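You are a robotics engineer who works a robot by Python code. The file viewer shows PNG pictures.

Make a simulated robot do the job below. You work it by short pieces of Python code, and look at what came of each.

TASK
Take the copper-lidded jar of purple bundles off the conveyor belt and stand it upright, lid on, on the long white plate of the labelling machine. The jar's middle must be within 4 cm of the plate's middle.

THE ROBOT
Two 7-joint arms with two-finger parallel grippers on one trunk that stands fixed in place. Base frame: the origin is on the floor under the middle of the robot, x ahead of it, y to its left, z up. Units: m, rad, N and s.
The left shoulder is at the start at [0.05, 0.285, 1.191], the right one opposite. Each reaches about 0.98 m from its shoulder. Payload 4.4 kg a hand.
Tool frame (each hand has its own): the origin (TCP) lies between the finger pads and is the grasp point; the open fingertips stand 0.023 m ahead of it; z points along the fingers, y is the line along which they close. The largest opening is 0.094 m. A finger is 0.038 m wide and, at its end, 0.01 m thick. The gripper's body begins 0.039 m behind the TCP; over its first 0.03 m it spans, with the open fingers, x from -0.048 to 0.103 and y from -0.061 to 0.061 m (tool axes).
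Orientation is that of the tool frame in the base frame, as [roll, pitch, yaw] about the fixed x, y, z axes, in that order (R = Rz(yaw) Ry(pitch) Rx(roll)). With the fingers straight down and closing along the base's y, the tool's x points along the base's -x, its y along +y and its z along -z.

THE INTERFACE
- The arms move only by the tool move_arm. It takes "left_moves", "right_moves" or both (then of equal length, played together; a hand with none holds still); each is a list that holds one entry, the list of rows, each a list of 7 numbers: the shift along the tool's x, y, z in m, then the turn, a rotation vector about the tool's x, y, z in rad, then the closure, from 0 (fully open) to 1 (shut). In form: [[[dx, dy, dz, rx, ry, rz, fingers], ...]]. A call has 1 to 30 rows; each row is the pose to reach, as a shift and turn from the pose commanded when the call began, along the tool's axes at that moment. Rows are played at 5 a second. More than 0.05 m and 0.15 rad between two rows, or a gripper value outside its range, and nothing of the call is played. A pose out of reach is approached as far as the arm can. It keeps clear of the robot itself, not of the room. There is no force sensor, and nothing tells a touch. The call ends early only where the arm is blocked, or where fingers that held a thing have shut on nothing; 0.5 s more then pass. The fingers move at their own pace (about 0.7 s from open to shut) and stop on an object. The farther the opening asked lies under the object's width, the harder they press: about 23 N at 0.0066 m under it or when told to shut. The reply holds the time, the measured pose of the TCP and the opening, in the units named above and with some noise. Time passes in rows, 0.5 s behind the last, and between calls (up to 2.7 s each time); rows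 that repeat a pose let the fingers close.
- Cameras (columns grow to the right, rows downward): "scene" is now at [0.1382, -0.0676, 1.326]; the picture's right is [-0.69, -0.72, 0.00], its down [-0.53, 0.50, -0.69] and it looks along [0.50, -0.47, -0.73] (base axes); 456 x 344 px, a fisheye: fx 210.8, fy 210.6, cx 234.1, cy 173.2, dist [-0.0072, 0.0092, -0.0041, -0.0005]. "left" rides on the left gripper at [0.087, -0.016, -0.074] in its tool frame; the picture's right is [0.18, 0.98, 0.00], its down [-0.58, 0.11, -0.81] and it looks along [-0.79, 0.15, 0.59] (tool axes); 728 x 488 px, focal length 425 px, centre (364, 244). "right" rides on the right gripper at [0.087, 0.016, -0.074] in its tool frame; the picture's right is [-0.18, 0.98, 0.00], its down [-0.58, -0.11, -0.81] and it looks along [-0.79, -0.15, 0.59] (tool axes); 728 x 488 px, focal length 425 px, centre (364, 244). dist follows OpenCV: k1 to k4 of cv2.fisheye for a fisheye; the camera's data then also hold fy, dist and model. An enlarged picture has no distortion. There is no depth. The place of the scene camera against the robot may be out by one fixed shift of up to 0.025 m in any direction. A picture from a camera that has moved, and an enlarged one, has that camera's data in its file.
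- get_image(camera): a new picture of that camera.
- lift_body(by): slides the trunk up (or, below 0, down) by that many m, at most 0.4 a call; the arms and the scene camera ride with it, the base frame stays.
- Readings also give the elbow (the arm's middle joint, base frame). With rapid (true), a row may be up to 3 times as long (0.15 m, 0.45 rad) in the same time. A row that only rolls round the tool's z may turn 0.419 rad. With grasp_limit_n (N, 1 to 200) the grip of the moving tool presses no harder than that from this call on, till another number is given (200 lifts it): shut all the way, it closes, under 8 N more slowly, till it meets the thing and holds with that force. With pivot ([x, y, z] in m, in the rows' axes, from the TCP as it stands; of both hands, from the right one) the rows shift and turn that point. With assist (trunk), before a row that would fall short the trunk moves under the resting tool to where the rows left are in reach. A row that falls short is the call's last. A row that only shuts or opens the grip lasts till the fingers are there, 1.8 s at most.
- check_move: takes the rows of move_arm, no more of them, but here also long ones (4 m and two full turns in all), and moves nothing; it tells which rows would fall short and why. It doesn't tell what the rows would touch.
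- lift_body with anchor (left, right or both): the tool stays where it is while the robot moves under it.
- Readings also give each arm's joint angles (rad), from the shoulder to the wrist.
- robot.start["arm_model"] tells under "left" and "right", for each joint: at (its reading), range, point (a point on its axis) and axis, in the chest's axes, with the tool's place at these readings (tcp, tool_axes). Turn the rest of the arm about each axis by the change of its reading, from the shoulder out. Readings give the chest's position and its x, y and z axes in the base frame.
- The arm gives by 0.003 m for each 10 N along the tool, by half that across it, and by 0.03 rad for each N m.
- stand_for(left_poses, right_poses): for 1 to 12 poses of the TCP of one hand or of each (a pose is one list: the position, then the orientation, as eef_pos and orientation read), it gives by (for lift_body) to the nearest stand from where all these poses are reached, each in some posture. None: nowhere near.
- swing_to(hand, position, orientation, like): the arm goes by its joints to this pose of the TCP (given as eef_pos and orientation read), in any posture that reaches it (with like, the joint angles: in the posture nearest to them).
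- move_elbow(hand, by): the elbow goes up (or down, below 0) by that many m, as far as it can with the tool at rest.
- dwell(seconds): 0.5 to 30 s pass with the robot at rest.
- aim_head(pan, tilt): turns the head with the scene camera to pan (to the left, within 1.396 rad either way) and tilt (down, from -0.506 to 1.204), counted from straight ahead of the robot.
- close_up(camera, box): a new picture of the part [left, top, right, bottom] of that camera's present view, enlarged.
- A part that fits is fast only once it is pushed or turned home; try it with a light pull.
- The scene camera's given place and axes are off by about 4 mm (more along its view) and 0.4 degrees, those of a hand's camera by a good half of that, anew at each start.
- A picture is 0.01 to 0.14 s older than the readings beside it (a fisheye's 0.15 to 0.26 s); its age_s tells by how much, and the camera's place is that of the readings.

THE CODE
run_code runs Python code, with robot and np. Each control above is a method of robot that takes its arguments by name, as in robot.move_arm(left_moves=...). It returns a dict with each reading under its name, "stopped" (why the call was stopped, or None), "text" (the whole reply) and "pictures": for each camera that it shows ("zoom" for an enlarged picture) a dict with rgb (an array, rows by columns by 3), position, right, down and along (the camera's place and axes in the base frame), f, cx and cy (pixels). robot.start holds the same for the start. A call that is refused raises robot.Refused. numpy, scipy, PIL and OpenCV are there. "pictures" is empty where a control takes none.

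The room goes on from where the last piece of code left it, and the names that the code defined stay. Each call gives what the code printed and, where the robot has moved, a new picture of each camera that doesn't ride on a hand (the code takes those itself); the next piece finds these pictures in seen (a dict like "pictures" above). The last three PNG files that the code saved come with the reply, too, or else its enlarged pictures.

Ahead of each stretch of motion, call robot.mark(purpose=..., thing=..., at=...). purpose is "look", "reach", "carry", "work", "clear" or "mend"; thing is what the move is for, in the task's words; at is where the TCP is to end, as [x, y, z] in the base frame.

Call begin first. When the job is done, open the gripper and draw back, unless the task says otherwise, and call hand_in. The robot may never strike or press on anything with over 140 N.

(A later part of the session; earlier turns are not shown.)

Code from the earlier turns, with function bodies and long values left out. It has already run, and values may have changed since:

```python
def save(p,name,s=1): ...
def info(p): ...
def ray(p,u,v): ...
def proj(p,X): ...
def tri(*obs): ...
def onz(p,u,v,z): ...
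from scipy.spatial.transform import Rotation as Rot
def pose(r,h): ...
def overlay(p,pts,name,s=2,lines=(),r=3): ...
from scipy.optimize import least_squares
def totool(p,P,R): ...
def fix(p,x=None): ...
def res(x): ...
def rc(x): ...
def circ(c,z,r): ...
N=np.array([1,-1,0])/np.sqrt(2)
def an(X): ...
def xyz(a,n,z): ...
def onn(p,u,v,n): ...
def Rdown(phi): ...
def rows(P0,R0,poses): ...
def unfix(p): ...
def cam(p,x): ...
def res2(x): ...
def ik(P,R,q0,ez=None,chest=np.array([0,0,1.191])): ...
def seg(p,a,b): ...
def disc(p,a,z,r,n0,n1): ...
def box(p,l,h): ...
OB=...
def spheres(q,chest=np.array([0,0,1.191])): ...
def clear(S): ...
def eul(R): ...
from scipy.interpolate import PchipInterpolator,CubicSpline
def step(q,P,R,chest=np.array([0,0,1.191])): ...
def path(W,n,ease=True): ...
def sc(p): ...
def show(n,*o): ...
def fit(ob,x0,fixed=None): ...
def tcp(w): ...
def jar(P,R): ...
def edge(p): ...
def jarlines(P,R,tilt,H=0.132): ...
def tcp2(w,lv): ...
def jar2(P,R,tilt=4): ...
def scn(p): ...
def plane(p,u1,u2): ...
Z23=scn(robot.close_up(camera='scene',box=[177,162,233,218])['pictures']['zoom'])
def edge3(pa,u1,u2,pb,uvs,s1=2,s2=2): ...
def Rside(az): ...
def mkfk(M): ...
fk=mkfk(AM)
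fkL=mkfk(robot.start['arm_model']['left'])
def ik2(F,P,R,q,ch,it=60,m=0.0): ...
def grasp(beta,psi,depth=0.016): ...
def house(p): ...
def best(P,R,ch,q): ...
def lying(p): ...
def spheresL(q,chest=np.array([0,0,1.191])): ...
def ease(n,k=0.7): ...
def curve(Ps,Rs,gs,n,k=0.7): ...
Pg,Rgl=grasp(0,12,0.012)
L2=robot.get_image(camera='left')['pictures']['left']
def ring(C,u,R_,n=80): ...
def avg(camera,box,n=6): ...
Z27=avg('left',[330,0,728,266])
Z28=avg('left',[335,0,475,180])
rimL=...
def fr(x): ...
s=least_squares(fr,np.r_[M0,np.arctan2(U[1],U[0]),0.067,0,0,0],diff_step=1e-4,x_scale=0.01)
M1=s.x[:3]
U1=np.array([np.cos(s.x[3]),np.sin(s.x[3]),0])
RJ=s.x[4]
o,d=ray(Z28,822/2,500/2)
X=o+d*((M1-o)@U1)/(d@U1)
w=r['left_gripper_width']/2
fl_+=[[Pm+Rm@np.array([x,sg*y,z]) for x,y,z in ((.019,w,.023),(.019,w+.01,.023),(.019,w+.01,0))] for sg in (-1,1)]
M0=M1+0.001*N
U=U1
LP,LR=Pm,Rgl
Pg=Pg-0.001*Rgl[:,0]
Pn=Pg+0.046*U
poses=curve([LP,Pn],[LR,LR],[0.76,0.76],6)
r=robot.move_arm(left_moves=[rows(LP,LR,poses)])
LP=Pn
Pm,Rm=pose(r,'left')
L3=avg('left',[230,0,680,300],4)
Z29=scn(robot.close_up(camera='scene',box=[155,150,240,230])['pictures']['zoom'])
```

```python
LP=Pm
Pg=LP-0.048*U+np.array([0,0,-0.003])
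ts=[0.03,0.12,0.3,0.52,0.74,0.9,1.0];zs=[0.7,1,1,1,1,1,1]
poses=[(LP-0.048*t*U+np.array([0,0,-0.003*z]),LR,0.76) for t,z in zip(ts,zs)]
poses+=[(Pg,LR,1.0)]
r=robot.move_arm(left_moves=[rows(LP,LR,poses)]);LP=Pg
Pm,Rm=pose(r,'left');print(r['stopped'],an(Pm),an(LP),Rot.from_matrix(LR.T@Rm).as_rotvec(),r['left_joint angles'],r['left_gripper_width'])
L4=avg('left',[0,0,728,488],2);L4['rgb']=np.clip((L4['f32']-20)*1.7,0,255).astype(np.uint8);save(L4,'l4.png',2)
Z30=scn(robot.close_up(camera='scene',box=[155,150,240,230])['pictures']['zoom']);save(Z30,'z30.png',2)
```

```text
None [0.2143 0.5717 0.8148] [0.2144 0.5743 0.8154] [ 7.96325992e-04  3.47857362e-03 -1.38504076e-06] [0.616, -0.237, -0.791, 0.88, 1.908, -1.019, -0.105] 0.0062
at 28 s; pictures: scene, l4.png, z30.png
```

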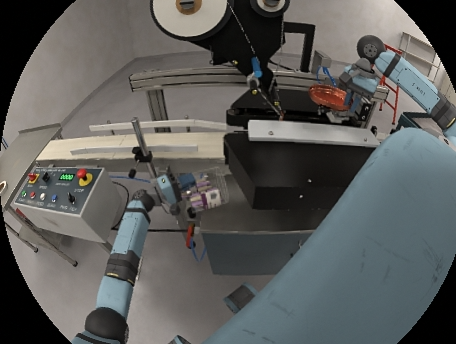

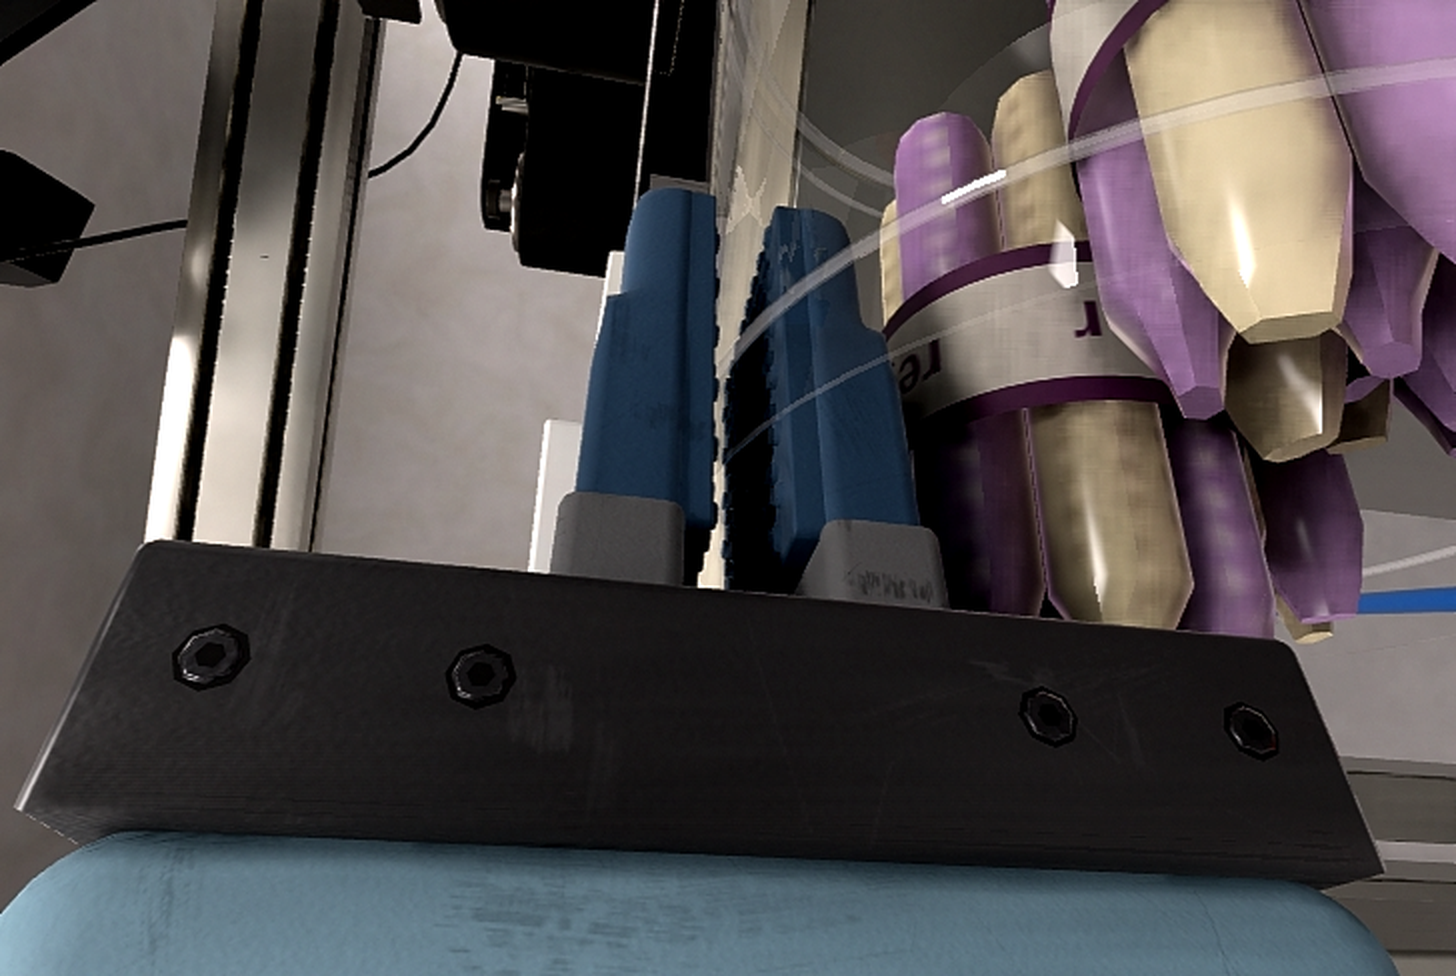

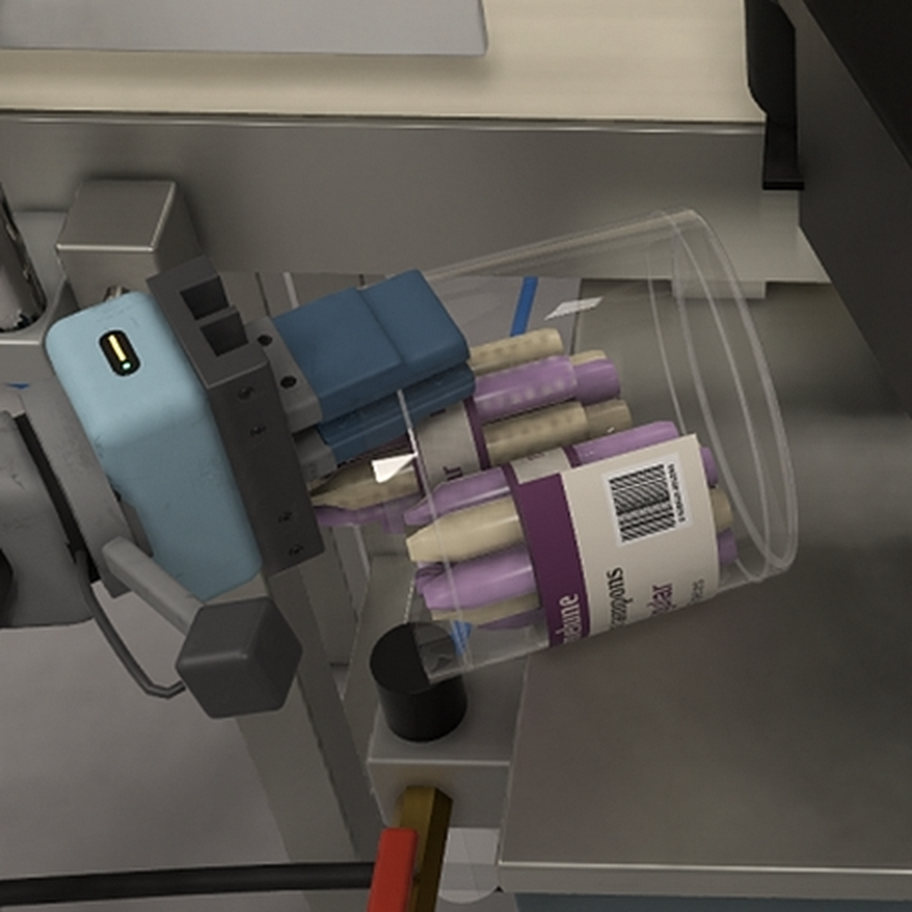

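```python
OB.pop('jar',None)
def house(p):
    d1=(p[:,0]-0.002)*0.905-(p[:,1]-0.486)*0.425
    d=np.stack([np.maximum(d1,p[:,0]-0.11),0.486-p[:,1],np.maximum(p[:,2]-0.90,0.785-p[:,2]),p[:,1]-0.73],1)
    return np.linalg.norm(np.maximum(d,0),axis=1)
OB['house']=house
OB['deck']=lambda p:box(p,(-.7,.467,0),(.178,.9,.681))
LP,LR=Pm,Rm
Ut=Rm.T@U;Ut[1]=0;Ut/=np.linalg.norm(Ut);Mt=np.array([0,0.0645,0])+0.013*Ut;HJ=0.130
Ct=Mt-HJ/2*Ut;C0=LP+LR@Ct;print(Ut,an(C0))
ax0=np.cross(U,[0,0,1.])
def lpose(w):
    R=Rot.from_rotvec([0,0,np.radians(w[4])]).as_matrix()@Rot.from_rotvec(ax0*np.radians(w[3])).as_matrix()@LR0
    return xyz(*w[:3])-R@Ct,R
LR0=LR.copy()
def jarL(P,R):
    return [(p,0.0,'jar') for t in np.linspace(0,HJ,6) for p in ring(P+R@(Mt-t*Ut),R@Ut,.068,25)]
c0=an(C0)
WL=np.array([(*c0,0,0),(0.172,0.578,0.785,22,0),(0.178,0.563,0.815,55,-18),(0.16,0.548,0.805,82,-62),(0.122,0.535,0.768,90,-108)])
fL=PchipInterpolator([0,1,2.3,3.8,5.3],WL)
q=np.array(r['left_joint angles']);ch=np.array(r['chest position']);pl=[]
for t in np.linspace(0,5.3,23)[1:]:
    P,R=lpose(fL(t));q,e=ik2(fkL,P,R,q,ch);pl.append((P,R,1));print(round(t,1),an(P),np.round(q,2),round(e,4),clear(spheresL(q))[0],clear(jarL(P,R))[:2])
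pl.append((*lpose((0.12,0.535,0.745,90,-108)),1))
print(robot.check_move(left_moves=[rows(LP,LR,pl)])['text'])
```

```text
[-0.22246283  0.         -0.97494117] [0.1656 0.59   0.7503]
0.2 [0.2105 0.5708 0.8284] [ 0.63 -0.2  -0.85  0.98  1.83 -0.96  0.01] 0.0 (0.044, 'rod', 'wrist') [(0.005, 'deck', 'jar'), (0.013, 'reg', 'jar')]
0.5 [0.2061 0.5702 0.8412] [ 0.67 -0.17 -0.92  1.05  1.76 -0.92  0.13] 0.0 (0.05, 'rod', 'wrist') [(0.009, 'deck', 'jar'), (0.022, 'reg', 'jar')]
0.7 [0.2011 0.5697 0.8527] [ 0.71 -0.14 -0.98  1.11  1.67 -0.89  0.26] 0.0 (0.062, 'rod', 'wrist') [(0.013, 'deck', 'jar'), (0.028, 'reg', 'jar')]
1.0 [0.1955 0.5695 0.8629] [ 0.76 -0.12 -1.05  1.16  1.58 -0.87  0.38] 0.0 (0.078, 'rod', 'wrist') [(0.016, 'deck', 'jar'), (0.029, 'house', 'jar')]
1.2 [0.1892 0.5698 0.8721] [ 0.82 -0.12 -1.11  1.19  1.5  -0.88  0.49] 0.0 (0.092, 'rod', 'body') [(0.02, 'deck', 'jar'), (0.028, 'house', 'jar')]
1.4 [0.1823 0.5703 0.881 ] [ 0.88 -0.13 -1.16  1.2   1.45 -0.94  0.56] 0.0 (0.092, 'house', 'finger') [(0.025, 'deck', 'jar'), (0.027, 'house', 'jar')]
1.7 [0.1748 0.5702 0.8884] [ 0.94 -0.15 -1.21  1.19  1.42 -1.    0.59] 0.0 (0.084, 'house', 'finger') [(0.028, 'house', 'jar'), (0.031, 'deck', 'jar')]
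1.9 [0.1669 0.5689 0.8933] [ 0.99 -0.17 -1.25  1.17  1.4  -1.08  0.58] 0.0 (0.076, 'house', 'finger') [(0.03, 'house', 'jar'), (0.036, 'deck', 'jar')]
2.2 [0.1591 0.5661 0.8951] [ 1.04 -0.2  -1.29  1.16  1.38 -1.14  0.55] 0.0 (0.07, 'house', 'finger') [(0.033, 'house', 'jar'), (0.041, 'reg', 'jar')]
2.4 [0.1517 0.562  0.8935] [ 1.07 -0.22 -1.33  1.15  1.37 -1.19  0.51] 0.0 (0.065, 'house', 'finger') [(0.036, 'house', 'jar'), (0.043, 'reg', 'jar')]
2.6 [0.1435 0.5561 0.8902] [ 1.1  -0.24 -1.37  1.15  1.36 -1.24  0.45] 0.0 (0.06, 'house', 'finger') [(0.039, 'house', 'jar'), (0.045, 'reg', 'jar')]
2.9 [0.1352 0.5483 0.8857] [ 1.12 -0.26 -1.41  1.15  1.35 -1.28  0.37] 0.0 (0.057, 'house', 'finger') [(0.043, 'house', 'jar'), (0.047, 'reg', 'jar')]
3.1 [0.1278 0.5388 0.8804] [ 1.14 -0.27 -1.46  1.17  1.33 -1.31  0.28] 0.0 (0.056, 'house', 'finger') [(0.049, 'house', 'jar'), (0.049, 'reg', 'jar')]
3.4 [0.1222 0.5284 0.8747] [ 1.15 -0.27 -1.5   1.19  1.32 -1.33  0.18] 0.0 (0.057, 'house', 'finger') [(0.049, 'house', 'jar'), (0.05, 'reg', 'jar')]
3.6 [0.1188 0.518  0.8693] [ 1.16 -0.27 -1.53  1.23  1.31 -1.34  0.08] 0.0 (0.061, 'house', 'finger') [(0.049, 'house', 'jar'), (0.051, 'reg', 'jar')]
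3.9 [0.1174 0.5085 0.8645] [ 1.17 -0.26 -1.56  1.25  1.3  -1.34 -0.03] 0.0 (0.066, 'house', 'finger') [(0.048, 'house', 'jar'), (0.051, 'deck', 'jar')]
4.1 [0.1168 0.4998 0.8589] [ 1.17 -0.25 -1.58  1.28  1.3  -1.34 -0.14] 0.0 (0.072, 'house', 'finger') [(0.045, 'house', 'jar'), (0.049, 'deck', 'jar')]
4.3 [0.1167 0.4918 0.8523] [ 1.17 -0.24 -1.6   1.3   1.3  -1.33 -0.25] 0.0 (0.078, 'house', 'finger') [(0.041, 'house', 'jar'), (0.046, 'deck', 'jar')]
4.6 [0.1169 0.4845 0.8447] [ 1.17 -0.23 -1.62  1.32  1.3  -1.32 -0.37] 0.0 (0.081, 'house', 'body') [(0.037, 'house', 'jar'), (0.041, 'deck', 'jar')]
4.8 [0.1175 0.4785 0.8366] [ 1.17 -0.22 -1.64  1.33  1.31 -1.31 -0.49] 0.0 (0.079, 'house', 'body') [(0.031, 'house', 'jar'), (0.036, 'deck', 'jar')]
5.1 [0.1183 0.4738 0.8283] [ 1.17 -0.21 -1.66  1.33  1.32 -1.3  -0.63] 0.0 (0.077, 'house', 'body') [(0.026, 'house', 'jar'), (0.03, 'deck', 'jar')]
5.3 [0.1191 0.4706 0.8201] [ 1.16 -0.21 -1.67  1.31  1.34 -1.3  -0.77] 0.0 (0.074, 'house', 'body') [(0.02, 'house', 'jar'), (0.022, 'deck', 'jar')]
every row is in reach
at 28 s; pictures: scene
```

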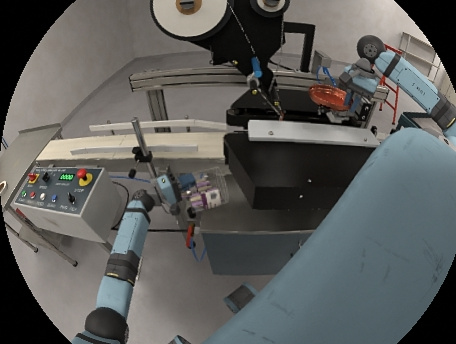

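```python
okk=True
for phi in (50,70):
    P,R=tcp((0.12,0.535,0.797,phi));qq,e=ik(P,R,np.array([1.6,1.0,-2.0,2.0,-1.3,1.3,-0.5]),1.15);print(phi,np.round(qq,2),e,clear(spheres(qq))[:2]);okk&=e<1e-3
assert okk
poses=[(*lpose(fL(t*1.2)),1) for t in ease(8)]
robot.mark(purpose='mend',thing='fallen jar of purple bundles',at=lpose((0.12,0.535,0.745,90,-108))[0].tolist())
r=robot.move_arm(left_moves=[rows(LP,LR,poses)]);LP,LR=poses[-1][:2]
Pm,Rm=pose(r,'left');print(r['stopped'],an(Pm),an(LP),Rot.from_matrix(LR.T@Rm).as_rotvec(),r['left_joint angles'],r['left_gripper_width'])
L5=avg('left',[0,0,728,488],2);L5['rgb']=np.clip((L5['f32']-20)*1.7,0,255).astype(np.uint8);save(L5,'l5.png',2)
Z31=scn(robot.close_up(camera='scene',box=[150,135,250,235])['pictures']['zoom'])
overlay(Z31,[],'z31.png',2,[ring(Pm+Rm@(Mt-t*Ut),Rm@Ut,.0675) for t in (0,HJ)])
```

```text
50 [ 1.46  0.87 -2.11  2.13 -2.    1.09  0.51] 9.411021530012267e-06 [(0.056, 'house', 'body'), (0.085, 'blue', 'fore')]
70 [ 1.45  0.93 -2.12  2.16 -2.02  1.1   0.14] 7.570939488282022e-06 [(0.046, 'house', 'body'), (0.076, 'cyl', 'upper')]
None [0.1897 0.5724 0.8723] [0.1893 0.5698 0.872 ] [-0.00259299 -0.00198115 -0.00084777] [0.822, -0.122, -1.112, 1.178, 1.511, -0.88, 0.494] 0.0061
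at 30 s; pictures: scene, l5.png, z31.png
```

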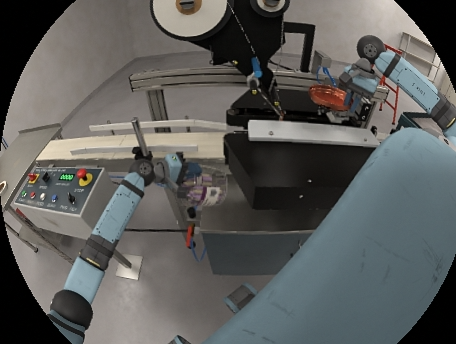

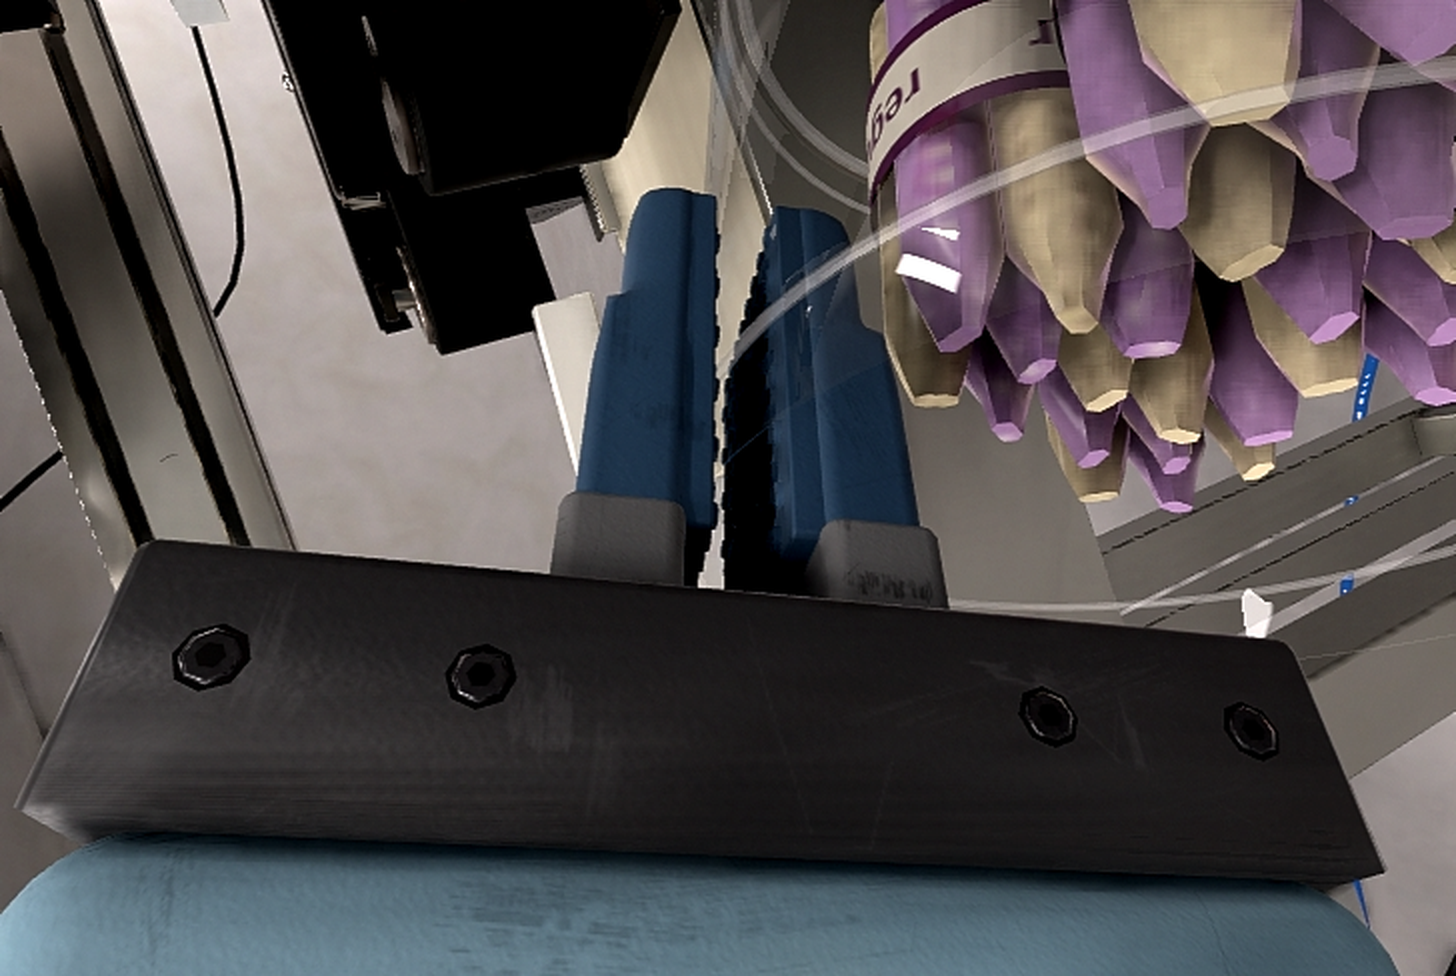

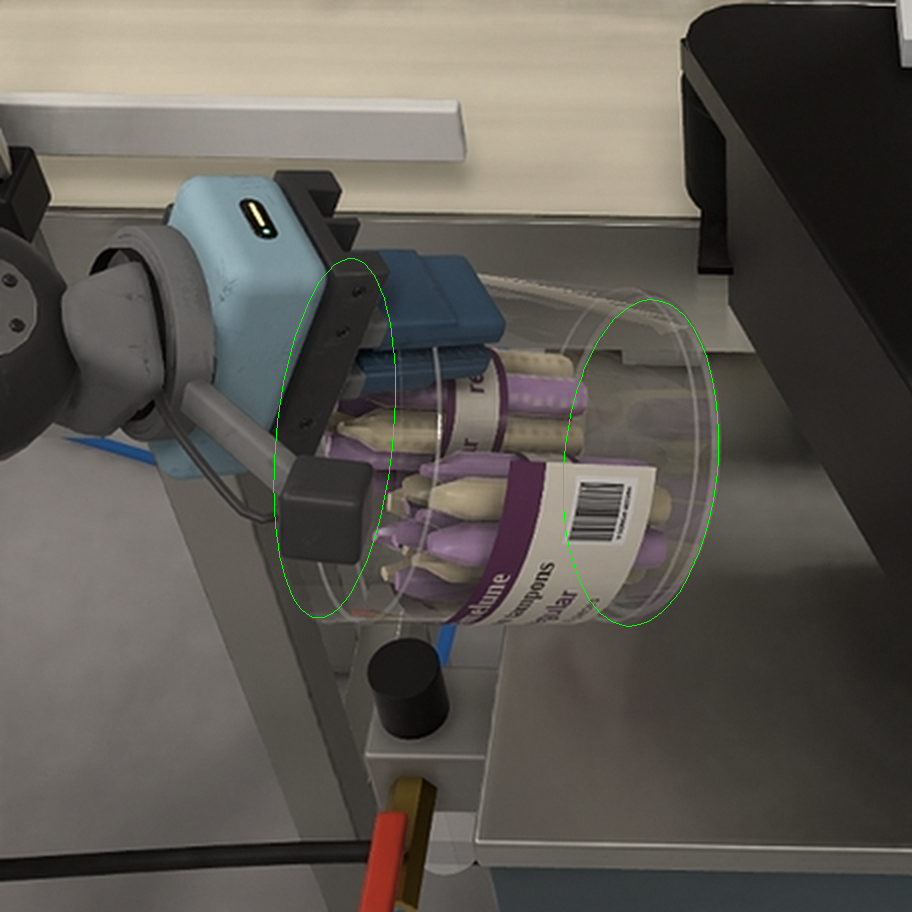

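```python
poses=[(*lpose(fL(1.2+t*4.1)),1) for t in ease(24,0.6)]
mv=rows(LP,LR,poses)
Rs=Rot.from_matrix([LR]+[p[1] for p in poses]);print((Rs[:-1].inv()*Rs[1:]).magnitude().max())
r=robot.move_arm(left_moves=[mv]);LP,LR=poses[-1][:2]
Pm,Rm=pose(r,'left');print(r['stopped'],an(Pm),an(LP),Rot.from_matrix(LR.T@Rm).as_rotvec(),r['left_joint angles'],r['left_gripper_width'],r['chest position'])
L6=avg('left',[0,0,728,488],2);L6['rgb']=np.clip((L6['f32']-20)*1.7,0,255).astype(np.uint8);save(L6,'l6.png',2)
Z32=scn(avg('scene',[180,160,260,240]));Z32['rgb']=np.clip((Z32['f32']-20)*1.7,0,255).astype(np.uint8)
overlay(Z32,[],'z32.png',2,[ring(Pm+Rm@(Mt-t*Ut),Rm@Ut,.0675) for t in (0,HJ)]);save(Z32,'z32b.png',2)
```

```text
0.14474479050578878
None [0.1196 0.4739 0.8205] [0.1191 0.4706 0.8201] [-0.00289812  0.0013407  -0.00223769] [1.169, -0.222, -1.677, 1.302, 1.351, -1.295, -0.77] 0.0061 [0.0007, -0.0012, 1.1911]
at 35 s; pictures: scene, l6.png, z32.png, z32b.png
```

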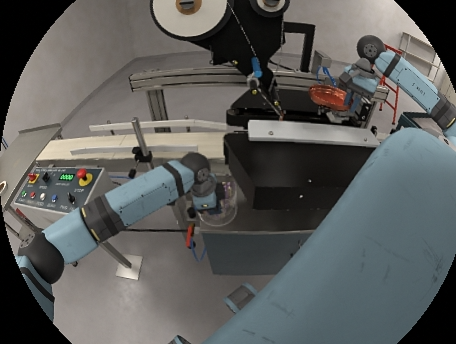

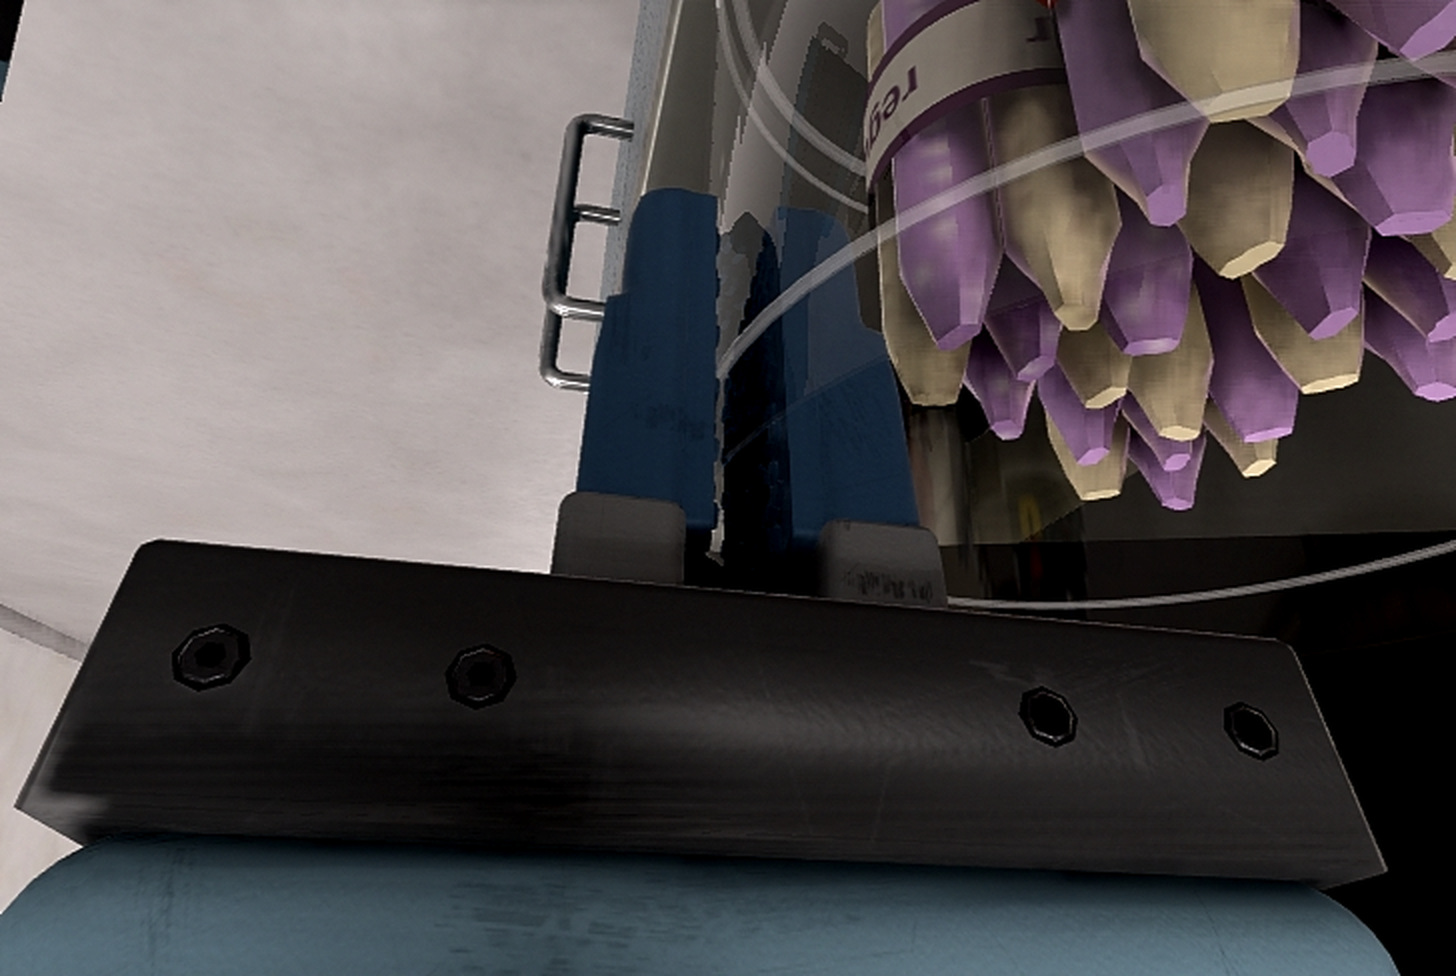

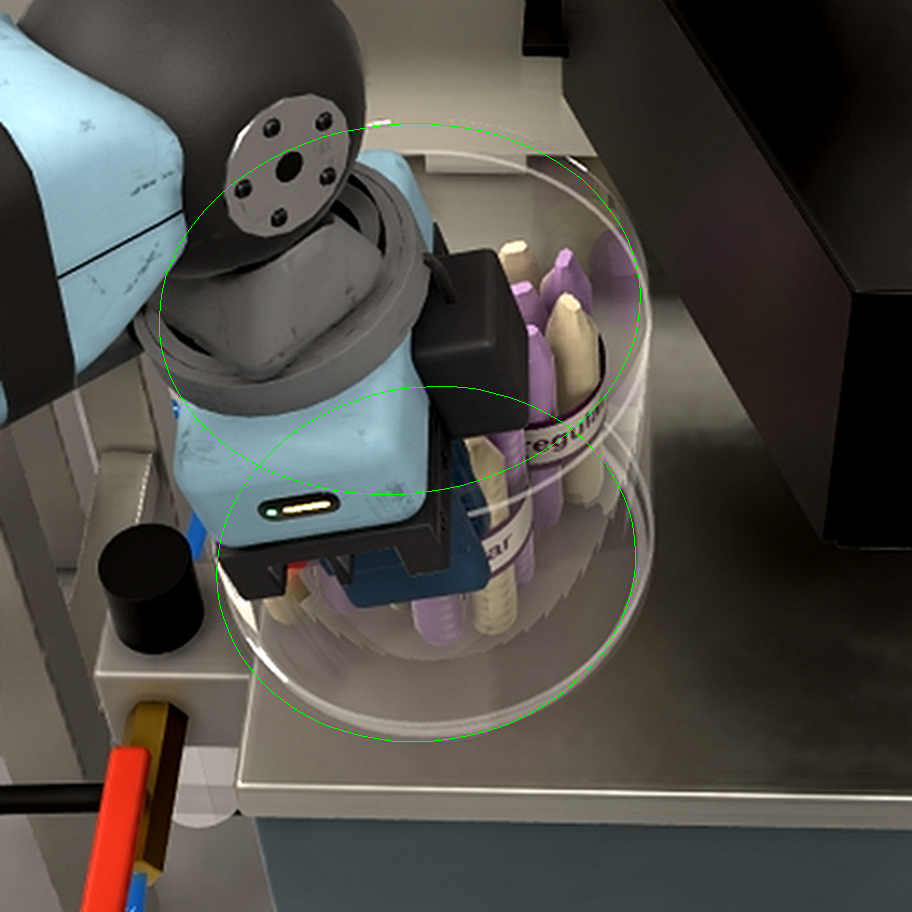

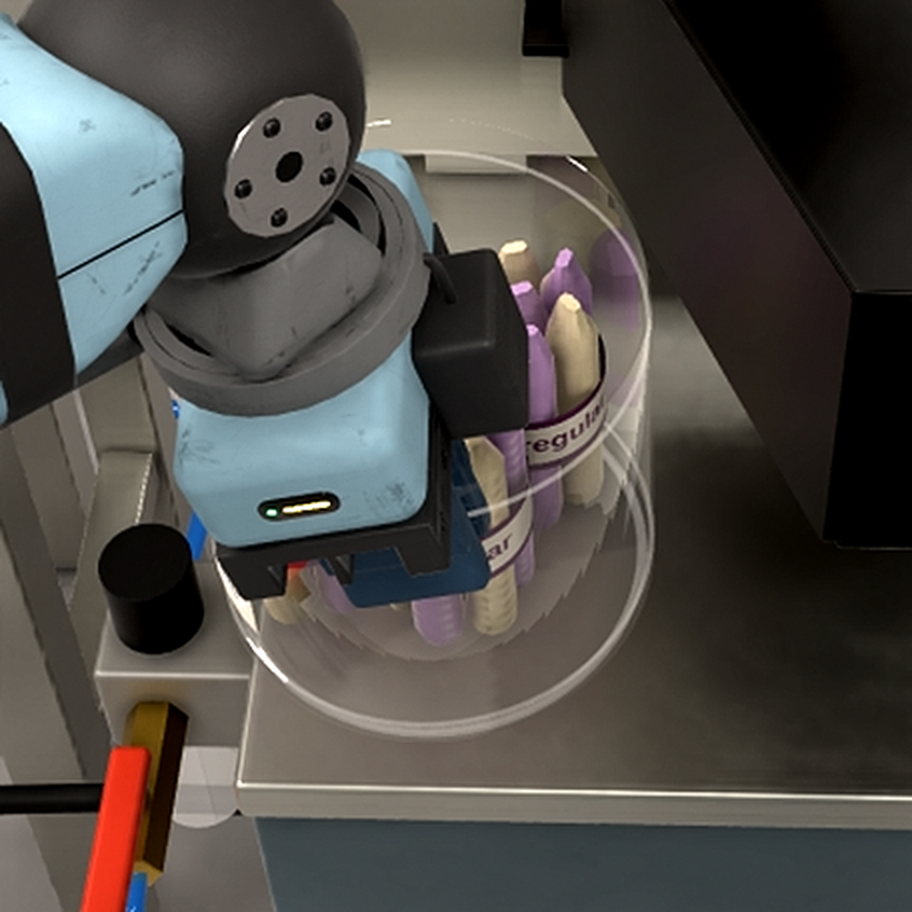

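```python
poses=[(LP+np.array([0,0,-0.0235*t])-0.001*t*N,LR,1) for t in (0.2,0.5,0.75,0.9,1.0)]
r=robot.move_arm(left_moves=[rows(LP,LR,poses)]);LP,LR=poses[-1][:2]
Pm,Rm=pose(r,'left');print(r['stopped'],an(Pm),an(LP),Rot.from_matrix(LR.T@Rm).as_rotvec(),r['left_gripper_width'])
L7=avg('left',[0,0,728,488],2);L7['rgb']=np.clip((L7['f32']-20)*1.7,0,255).astype(np.uint8);save(L7,'l7.png',1)
JD=Pm+Rm@Mt
assert r['stopped'] is None
Ph=xyz(0.40,0.33,1.05)
robot.mark(purpose='clear',thing='fallen jar of purple bundles',at=Ph.tolist())
up=np.array([0,0,1.])
poses=[(LP,LR,0.82)]+curve([LP,LP+0.02*up-0.002*LR[:,1],LP+0.065*up-0.002*LR[:,1],xyz(0.2,0.43,0.96),Ph],[LR,LR,LR,LR,Rdown(75)],[0.82,0.82,0.82,0.5,0],16,0.9)
ck=robot.check_move(left_moves=[rows(LP,LR,poses)])['text'];print(ck)
assert ck=='every row is in reach'
r=robot.move_arm(left_moves=[rows(LP,LR,poses)]);LP,LR=poses[-1][:2];print(r['text'])
Z33=scn(avg('scene',[180,160,260,240]));Z33['rgb']=np.clip((Z33['f32']-20)*1.7,0,255).astype(np.uint8);save(Z33,'z33.png',2)
```

```text
None [0.1172 0.4711 0.8002] [0.1191 0.4696 0.7966] [-0.00832913  0.00735194 -0.00416998] 0.0061
every row is in reach
time_s: 40.8
left_eef_pos: [0.5159, 0.0485, 1.0491]
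left_orientation: [3.14, 0.001, 1.309]
left_gripper_width: 0.0942
left_joint angles: [1.511, 0.426, -1.452, 1.861, 1.543, -1.672, -0.403]
left_elbow: [0.4418, 0.442, 1.17]
right_eef_pos: [0.2539, -0.6237, 1.1055]
right_orientation: [3.07, -0.006, 1.609]
right_gripper_width: 0.0123
right_joint angles: [1.733, 2.103, -1.445, 2.229, -1.475, 1.759, -1.475]
right_elbow: [-0.1449, -0.6577, 1.1642]
left joints allow a turn about the tool's z of: [2.443, -3.316]
trunk travel left (down, up): [-0.27, 0.294]
chest position: [0.0004, -0.001, 1.1915]
chest axes: [[1.0, 0.0, 0.0001], [0.0, 1.0, -0.0001], [-0.0001, 0.0001, 1.0]]
head pan, tilt: [-0.763, 0.815]
at 41 s; pictures: scene, l7.png, z33.png
```

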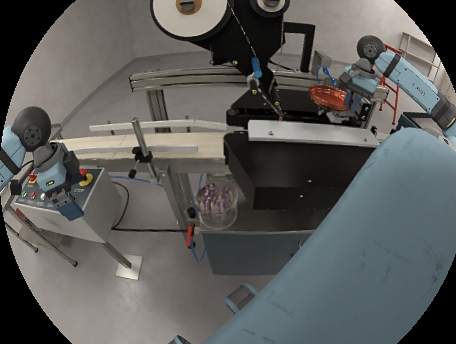

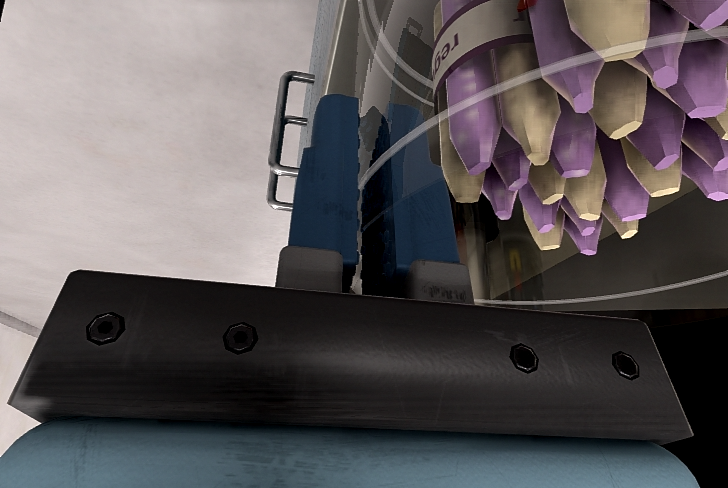

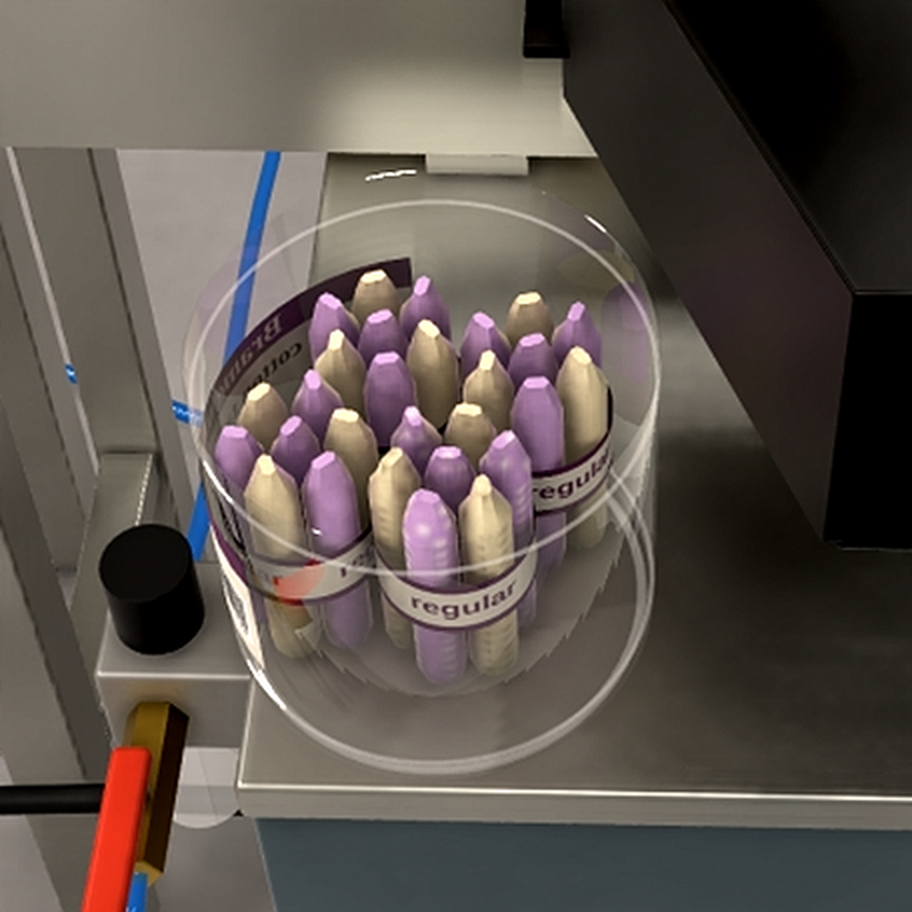

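```python
rid=[(Z33,np.array(u)/2) for u in [(430,201),(320,221),(230,290),(191,400),(230,503),(320,560),(410,573),(560,536),(630,465),(659,375),(620,275),(540,220)]]
for z in (0.796,0.801):
    s=least_squares(lambda x:[np.linalg.norm(onz(p,*uv,z)[:2]-x[:2])-x[2] for p,uv in rid],[*JD[:2],.067]);print(an([*s.x[:2],z]),s.x[2],np.abs(s.fun).max())
print(an(JD))
CP,CR=pose(r,'right');CR=tcp2((0,0,0,92),4)[1]
Ppark,Rpark=tcp2((-0.27,0.575,0.9245,92),4)
poses=curve([CP,tcp2((-0.262,0.585,1.0,92),4)[0],Ppark+0.03*up,Ppark],[CR,Rpark,Rpark,Rpark],[1,1,1,1],14,0.92)
ck=robot.check_move(right_moves=[rows(CP,CR,poses)])['text'];print(ck);assert ck=='every row is in reach'
q=np.array(r['right_joint angles'])
for P,R,_ in poses: q,e=ik2(fk,P,R,q,ch)
print(np.round(q,2),an(fk(q)[2][3]),clear([s_ for s_ in spheres(q) if s_[2]!='finger'])[:3])
robot.mark(purpose='mend',thing='copper lid',at=Ppark.tolist())
r=robot.move_arm(right_moves=[rows(CP,CR,poses)]);CP,CR=poses[-1][:2]
Pm,Rm=pose(r,'right');print(r['stopped'],an(Pm),an(CP),Rot.from_matrix(CR.T@Rm).as_rotvec(),r['right_joint angles'],r['right_gripper_width'],an(r['right_elbow']))
R7=robot.get_image(camera='right')['pictures']['right'];save(R7,'r7.png',1);print(edge(R7))
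Z34=scn(avg('scene',[285,125,375,205],3));Z34['rgb']=(255*(Z34['f32']/255.)**0.65).astype(np.uint8)
overlay(Z34,[],'z34.png',2,jarlines(Pm,Rm,4)[:1])
```

```text
[0.1183 0.5401 0.796 ] 0.06912226549309106 0.0011313099027352447
[0.1177 0.5363 0.801 ] 0.06847389984667314 0.0011206982173054686
[0.1204 0.5355 0.8136]
every row is in reach
[ 1.72  2.45 -1.96  2.38 -1.86  1.39 -1.64] [-0.5826  0.2181  1.1358] [(0.052, 'house', 'body'), (0.09, 'plate', 'body'), (0.142, 'cyl', 'body')]
None [-0.3188  0.531   0.9325] [-0.3179  0.5303  0.9245] [-0.00777818  0.00209009 -0.0011463 ] [1.585, 2.419, -1.901, 2.375, -1.806, 1.279, -1.627] 0.0124 [-0.5837  0.2296  1.1833]
[np.int64(276), np.int64(263), np.int64(247)]
at 44 s; pictures: scene, r7.png, z34.png
```

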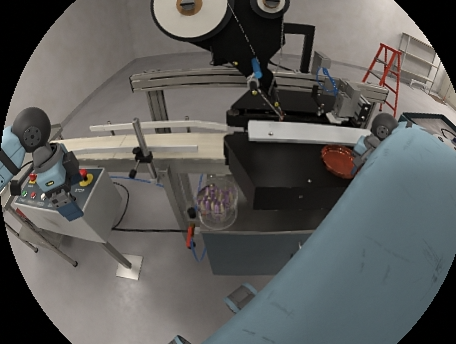

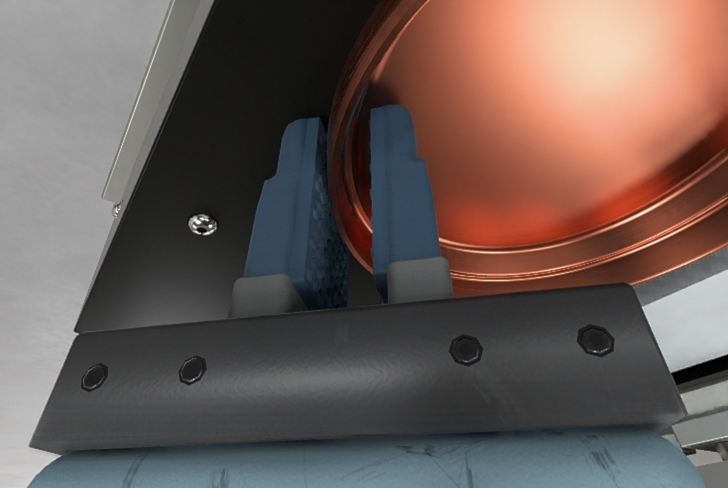

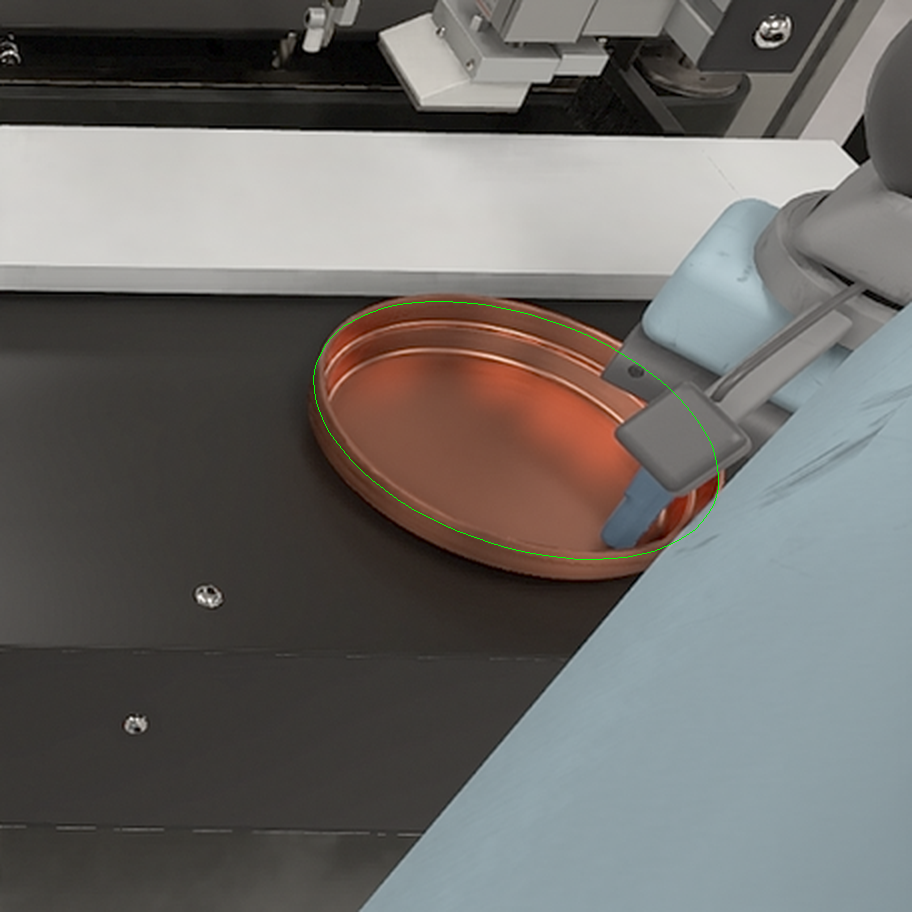

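```python
LIDP,LIDR=Pm.copy(),Rm.copy()
LIDC=np.mean(jarlines(Pm,Rm,3)[0][:-1],axis=0);print('lid',an(LIDC))
Pj,Rj=tcp((0.119,0.535,0.865,72))
P1=CP+0.009*up
poses=[(P1,CR,0.75),(P1+0.002*up,CR,0.72)]+curve([P1+0.002*up,P1+0.045*up,xyz(-0.24,0.565,1.015),xyz(-0.10,0.565,1.02),xyz(0.03,0.51,0.985),Pj+0.04*up,Pj],
    [CR,CR,Rdown(88),Rdown(82),Rdown(75),Rj,Rj],[0.72,0.72,0.72,0.72,0.74,0.76,0.76],22,0.8)
q=np.array(r['right_joint angles'])
for P,R,_ in poses[::2]+[(Pj-0.068*up,Rj,0)]:
    q,e=ik2(fk,P,R,q,ch);print(an(P),np.round(q,2),round(e,4),an(fk(q)[2][3]),clear(spheres(q))[:2])
ck=robot.check_move(right_moves=[rows(CP,CR,poses+[(Pj-0.068*up,Rj,0.76)])])['text'];print(ck)
if ck=='every row is in reach':
    robot.mark(purpose='mend',thing='jar of purple bundles',at=(Pj-0.068*up).tolist())
    r=robot.move_arm(right_moves=[rows(CP,CR,poses)]);CP,CR=poses[-1][:2]
    Pm,Rm=pose(r,'right');print(r['stopped'],an(Pm),an(CP),Rot.from_matrix(CR.T@Rm).as_rotvec(),r['right_joint angles'],r['right_gripper_width'],an(r['right_elbow']))
    R8=avg('right',[0,0,728,488],3);R8['rgb']=np.clip((R8['f32']-20)*1.7,0,255).astype(np.uint8)
    overlay(R8,[],'r8.png',2,[ring(xyz(0.119,0.535,0.8135),up,.0675)])
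    Z35=scn(robot.close_up(camera='scene',box=[170,100,380,250])['pictures']['zoom']);save(Z35,'z35.png',2)
```

```text
lid [-0.2718  0.5747  0.9311]
[-0.3179  0.5303  0.9335] [ 1.58  2.42 -1.89  2.39 -1.8   1.29 -1.61] 0.0 [-0.5865  0.23    1.1819] [(0.004, 'house', 'finger'), (0.077, 'plate', 'finger')]
[-0.3179  0.5303  0.9449] [ 1.58  2.42 -1.85  2.39 -1.78  1.32 -1.62] 0.0 [-0.5865  0.2273  1.1838] [(0.015, 'house', 'finger'), (0.078, 'plate', 'finger')]
[-0.3179  0.5303  0.9758] [ 1.57  2.44 -1.75  2.41 -1.7   1.38 -1.63] 0.0 [-0.5863  0.2215  1.1882] [(0.046, 'house', 'finger'), (0.086, 'plate', 'finger')]
[-0.2932  0.5428  1.0011] [ 1.56  2.35 -1.66  2.42 -1.64  1.47 -1.5 ] 0.0 [-0.5859  0.2611  1.1908] [(0.073, 'house', 'finger'), (0.086, 'plate', 'finger')]
[-0.2329  0.5668  1.0155] [ 1.57  2.13 -1.61  2.4  -1.6   1.54 -1.26] 0.0 [-0.5707  0.3515  1.191 ] [(0.077, 'plate', 'finger'), (0.09, 'house', 'finger')]
[-0.1651  0.573   1.0189] [ 1.57  1.93 -1.61  2.4  -1.6   1.55 -1.  ] 0.0 [-0.5394  0.4305  1.1898] [(0.076, 'plate', 'finger'), (0.093, 'house', 'finger')]
[-0.094   0.5634  1.0199] [ 1.58  1.71 -1.61  2.4  -1.59  1.55 -0.73] 0.0 [-0.4899  0.5051  1.19  ] [(0.081, 'plate', 'finger'), (0.084, 'blue', 'body')]
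[-0.0263  0.5376  1.008 ] [ 1.56  1.5  -1.63  2.41 -1.62  1.53 -0.45] 0.0 [-0.4247  0.5684  1.1893] [(0.082, 'house', 'finger'), (0.088, 'plate', 'finger')]
[0.0296 0.5102 0.9852] [ 1.53  1.3  -1.66  2.39 -1.68  1.49 -0.21] 0.0 [-0.3553  0.6123  1.1831] [(0.062, 'house', 'finger'), (0.074, 'cyl', 'upper')]
[0.0731 0.487  0.9462] [ 1.46  1.14 -1.71  2.35 -1.77  1.43 -0.05] 0.0 [-0.2926  0.6372  1.1669] [(0.048, 'cyl', 'upper'), (0.058, 'house', 'finger')]
[0.0898 0.4777 0.904 ] [ 1.39  1.06 -1.75  2.3  -1.87  1.38  0.02] 0.0 [-0.2646  0.6434  1.1479] [(0.047, 'cyl', 'upper'), (0.065, 'house', 'finger')]
[0.0898 0.4777 0.8734] [ 1.34  1.05 -1.79  2.27 -1.93  1.34  0.02] 0.0 [-0.2601  0.643   1.1356] [(0.047, 'cyl', 'upper'), (0.055, 'house', 'body')]
[0.0898 0.4777 0.797 ] [ 1.23  0.99 -1.85  2.16 -2.07  1.23  0.03] 0.0 [-0.2455  0.6404  1.1035] [(0.042, 'house', 'fore'), (0.057, 'cyl', 'upper')]
every row is in reach
None [0.0884 0.4766 0.8645] [0.0898 0.4777 0.865 ] [-0.00159738 -0.00399812 -0.00236612] [1.311, 1.045, -1.772, 2.26, -1.953, 1.337, 0.016] 0.0227 [-0.2586  0.6423  1.1277]
at 49 s; pictures: scene, r8.png, z35.png
```

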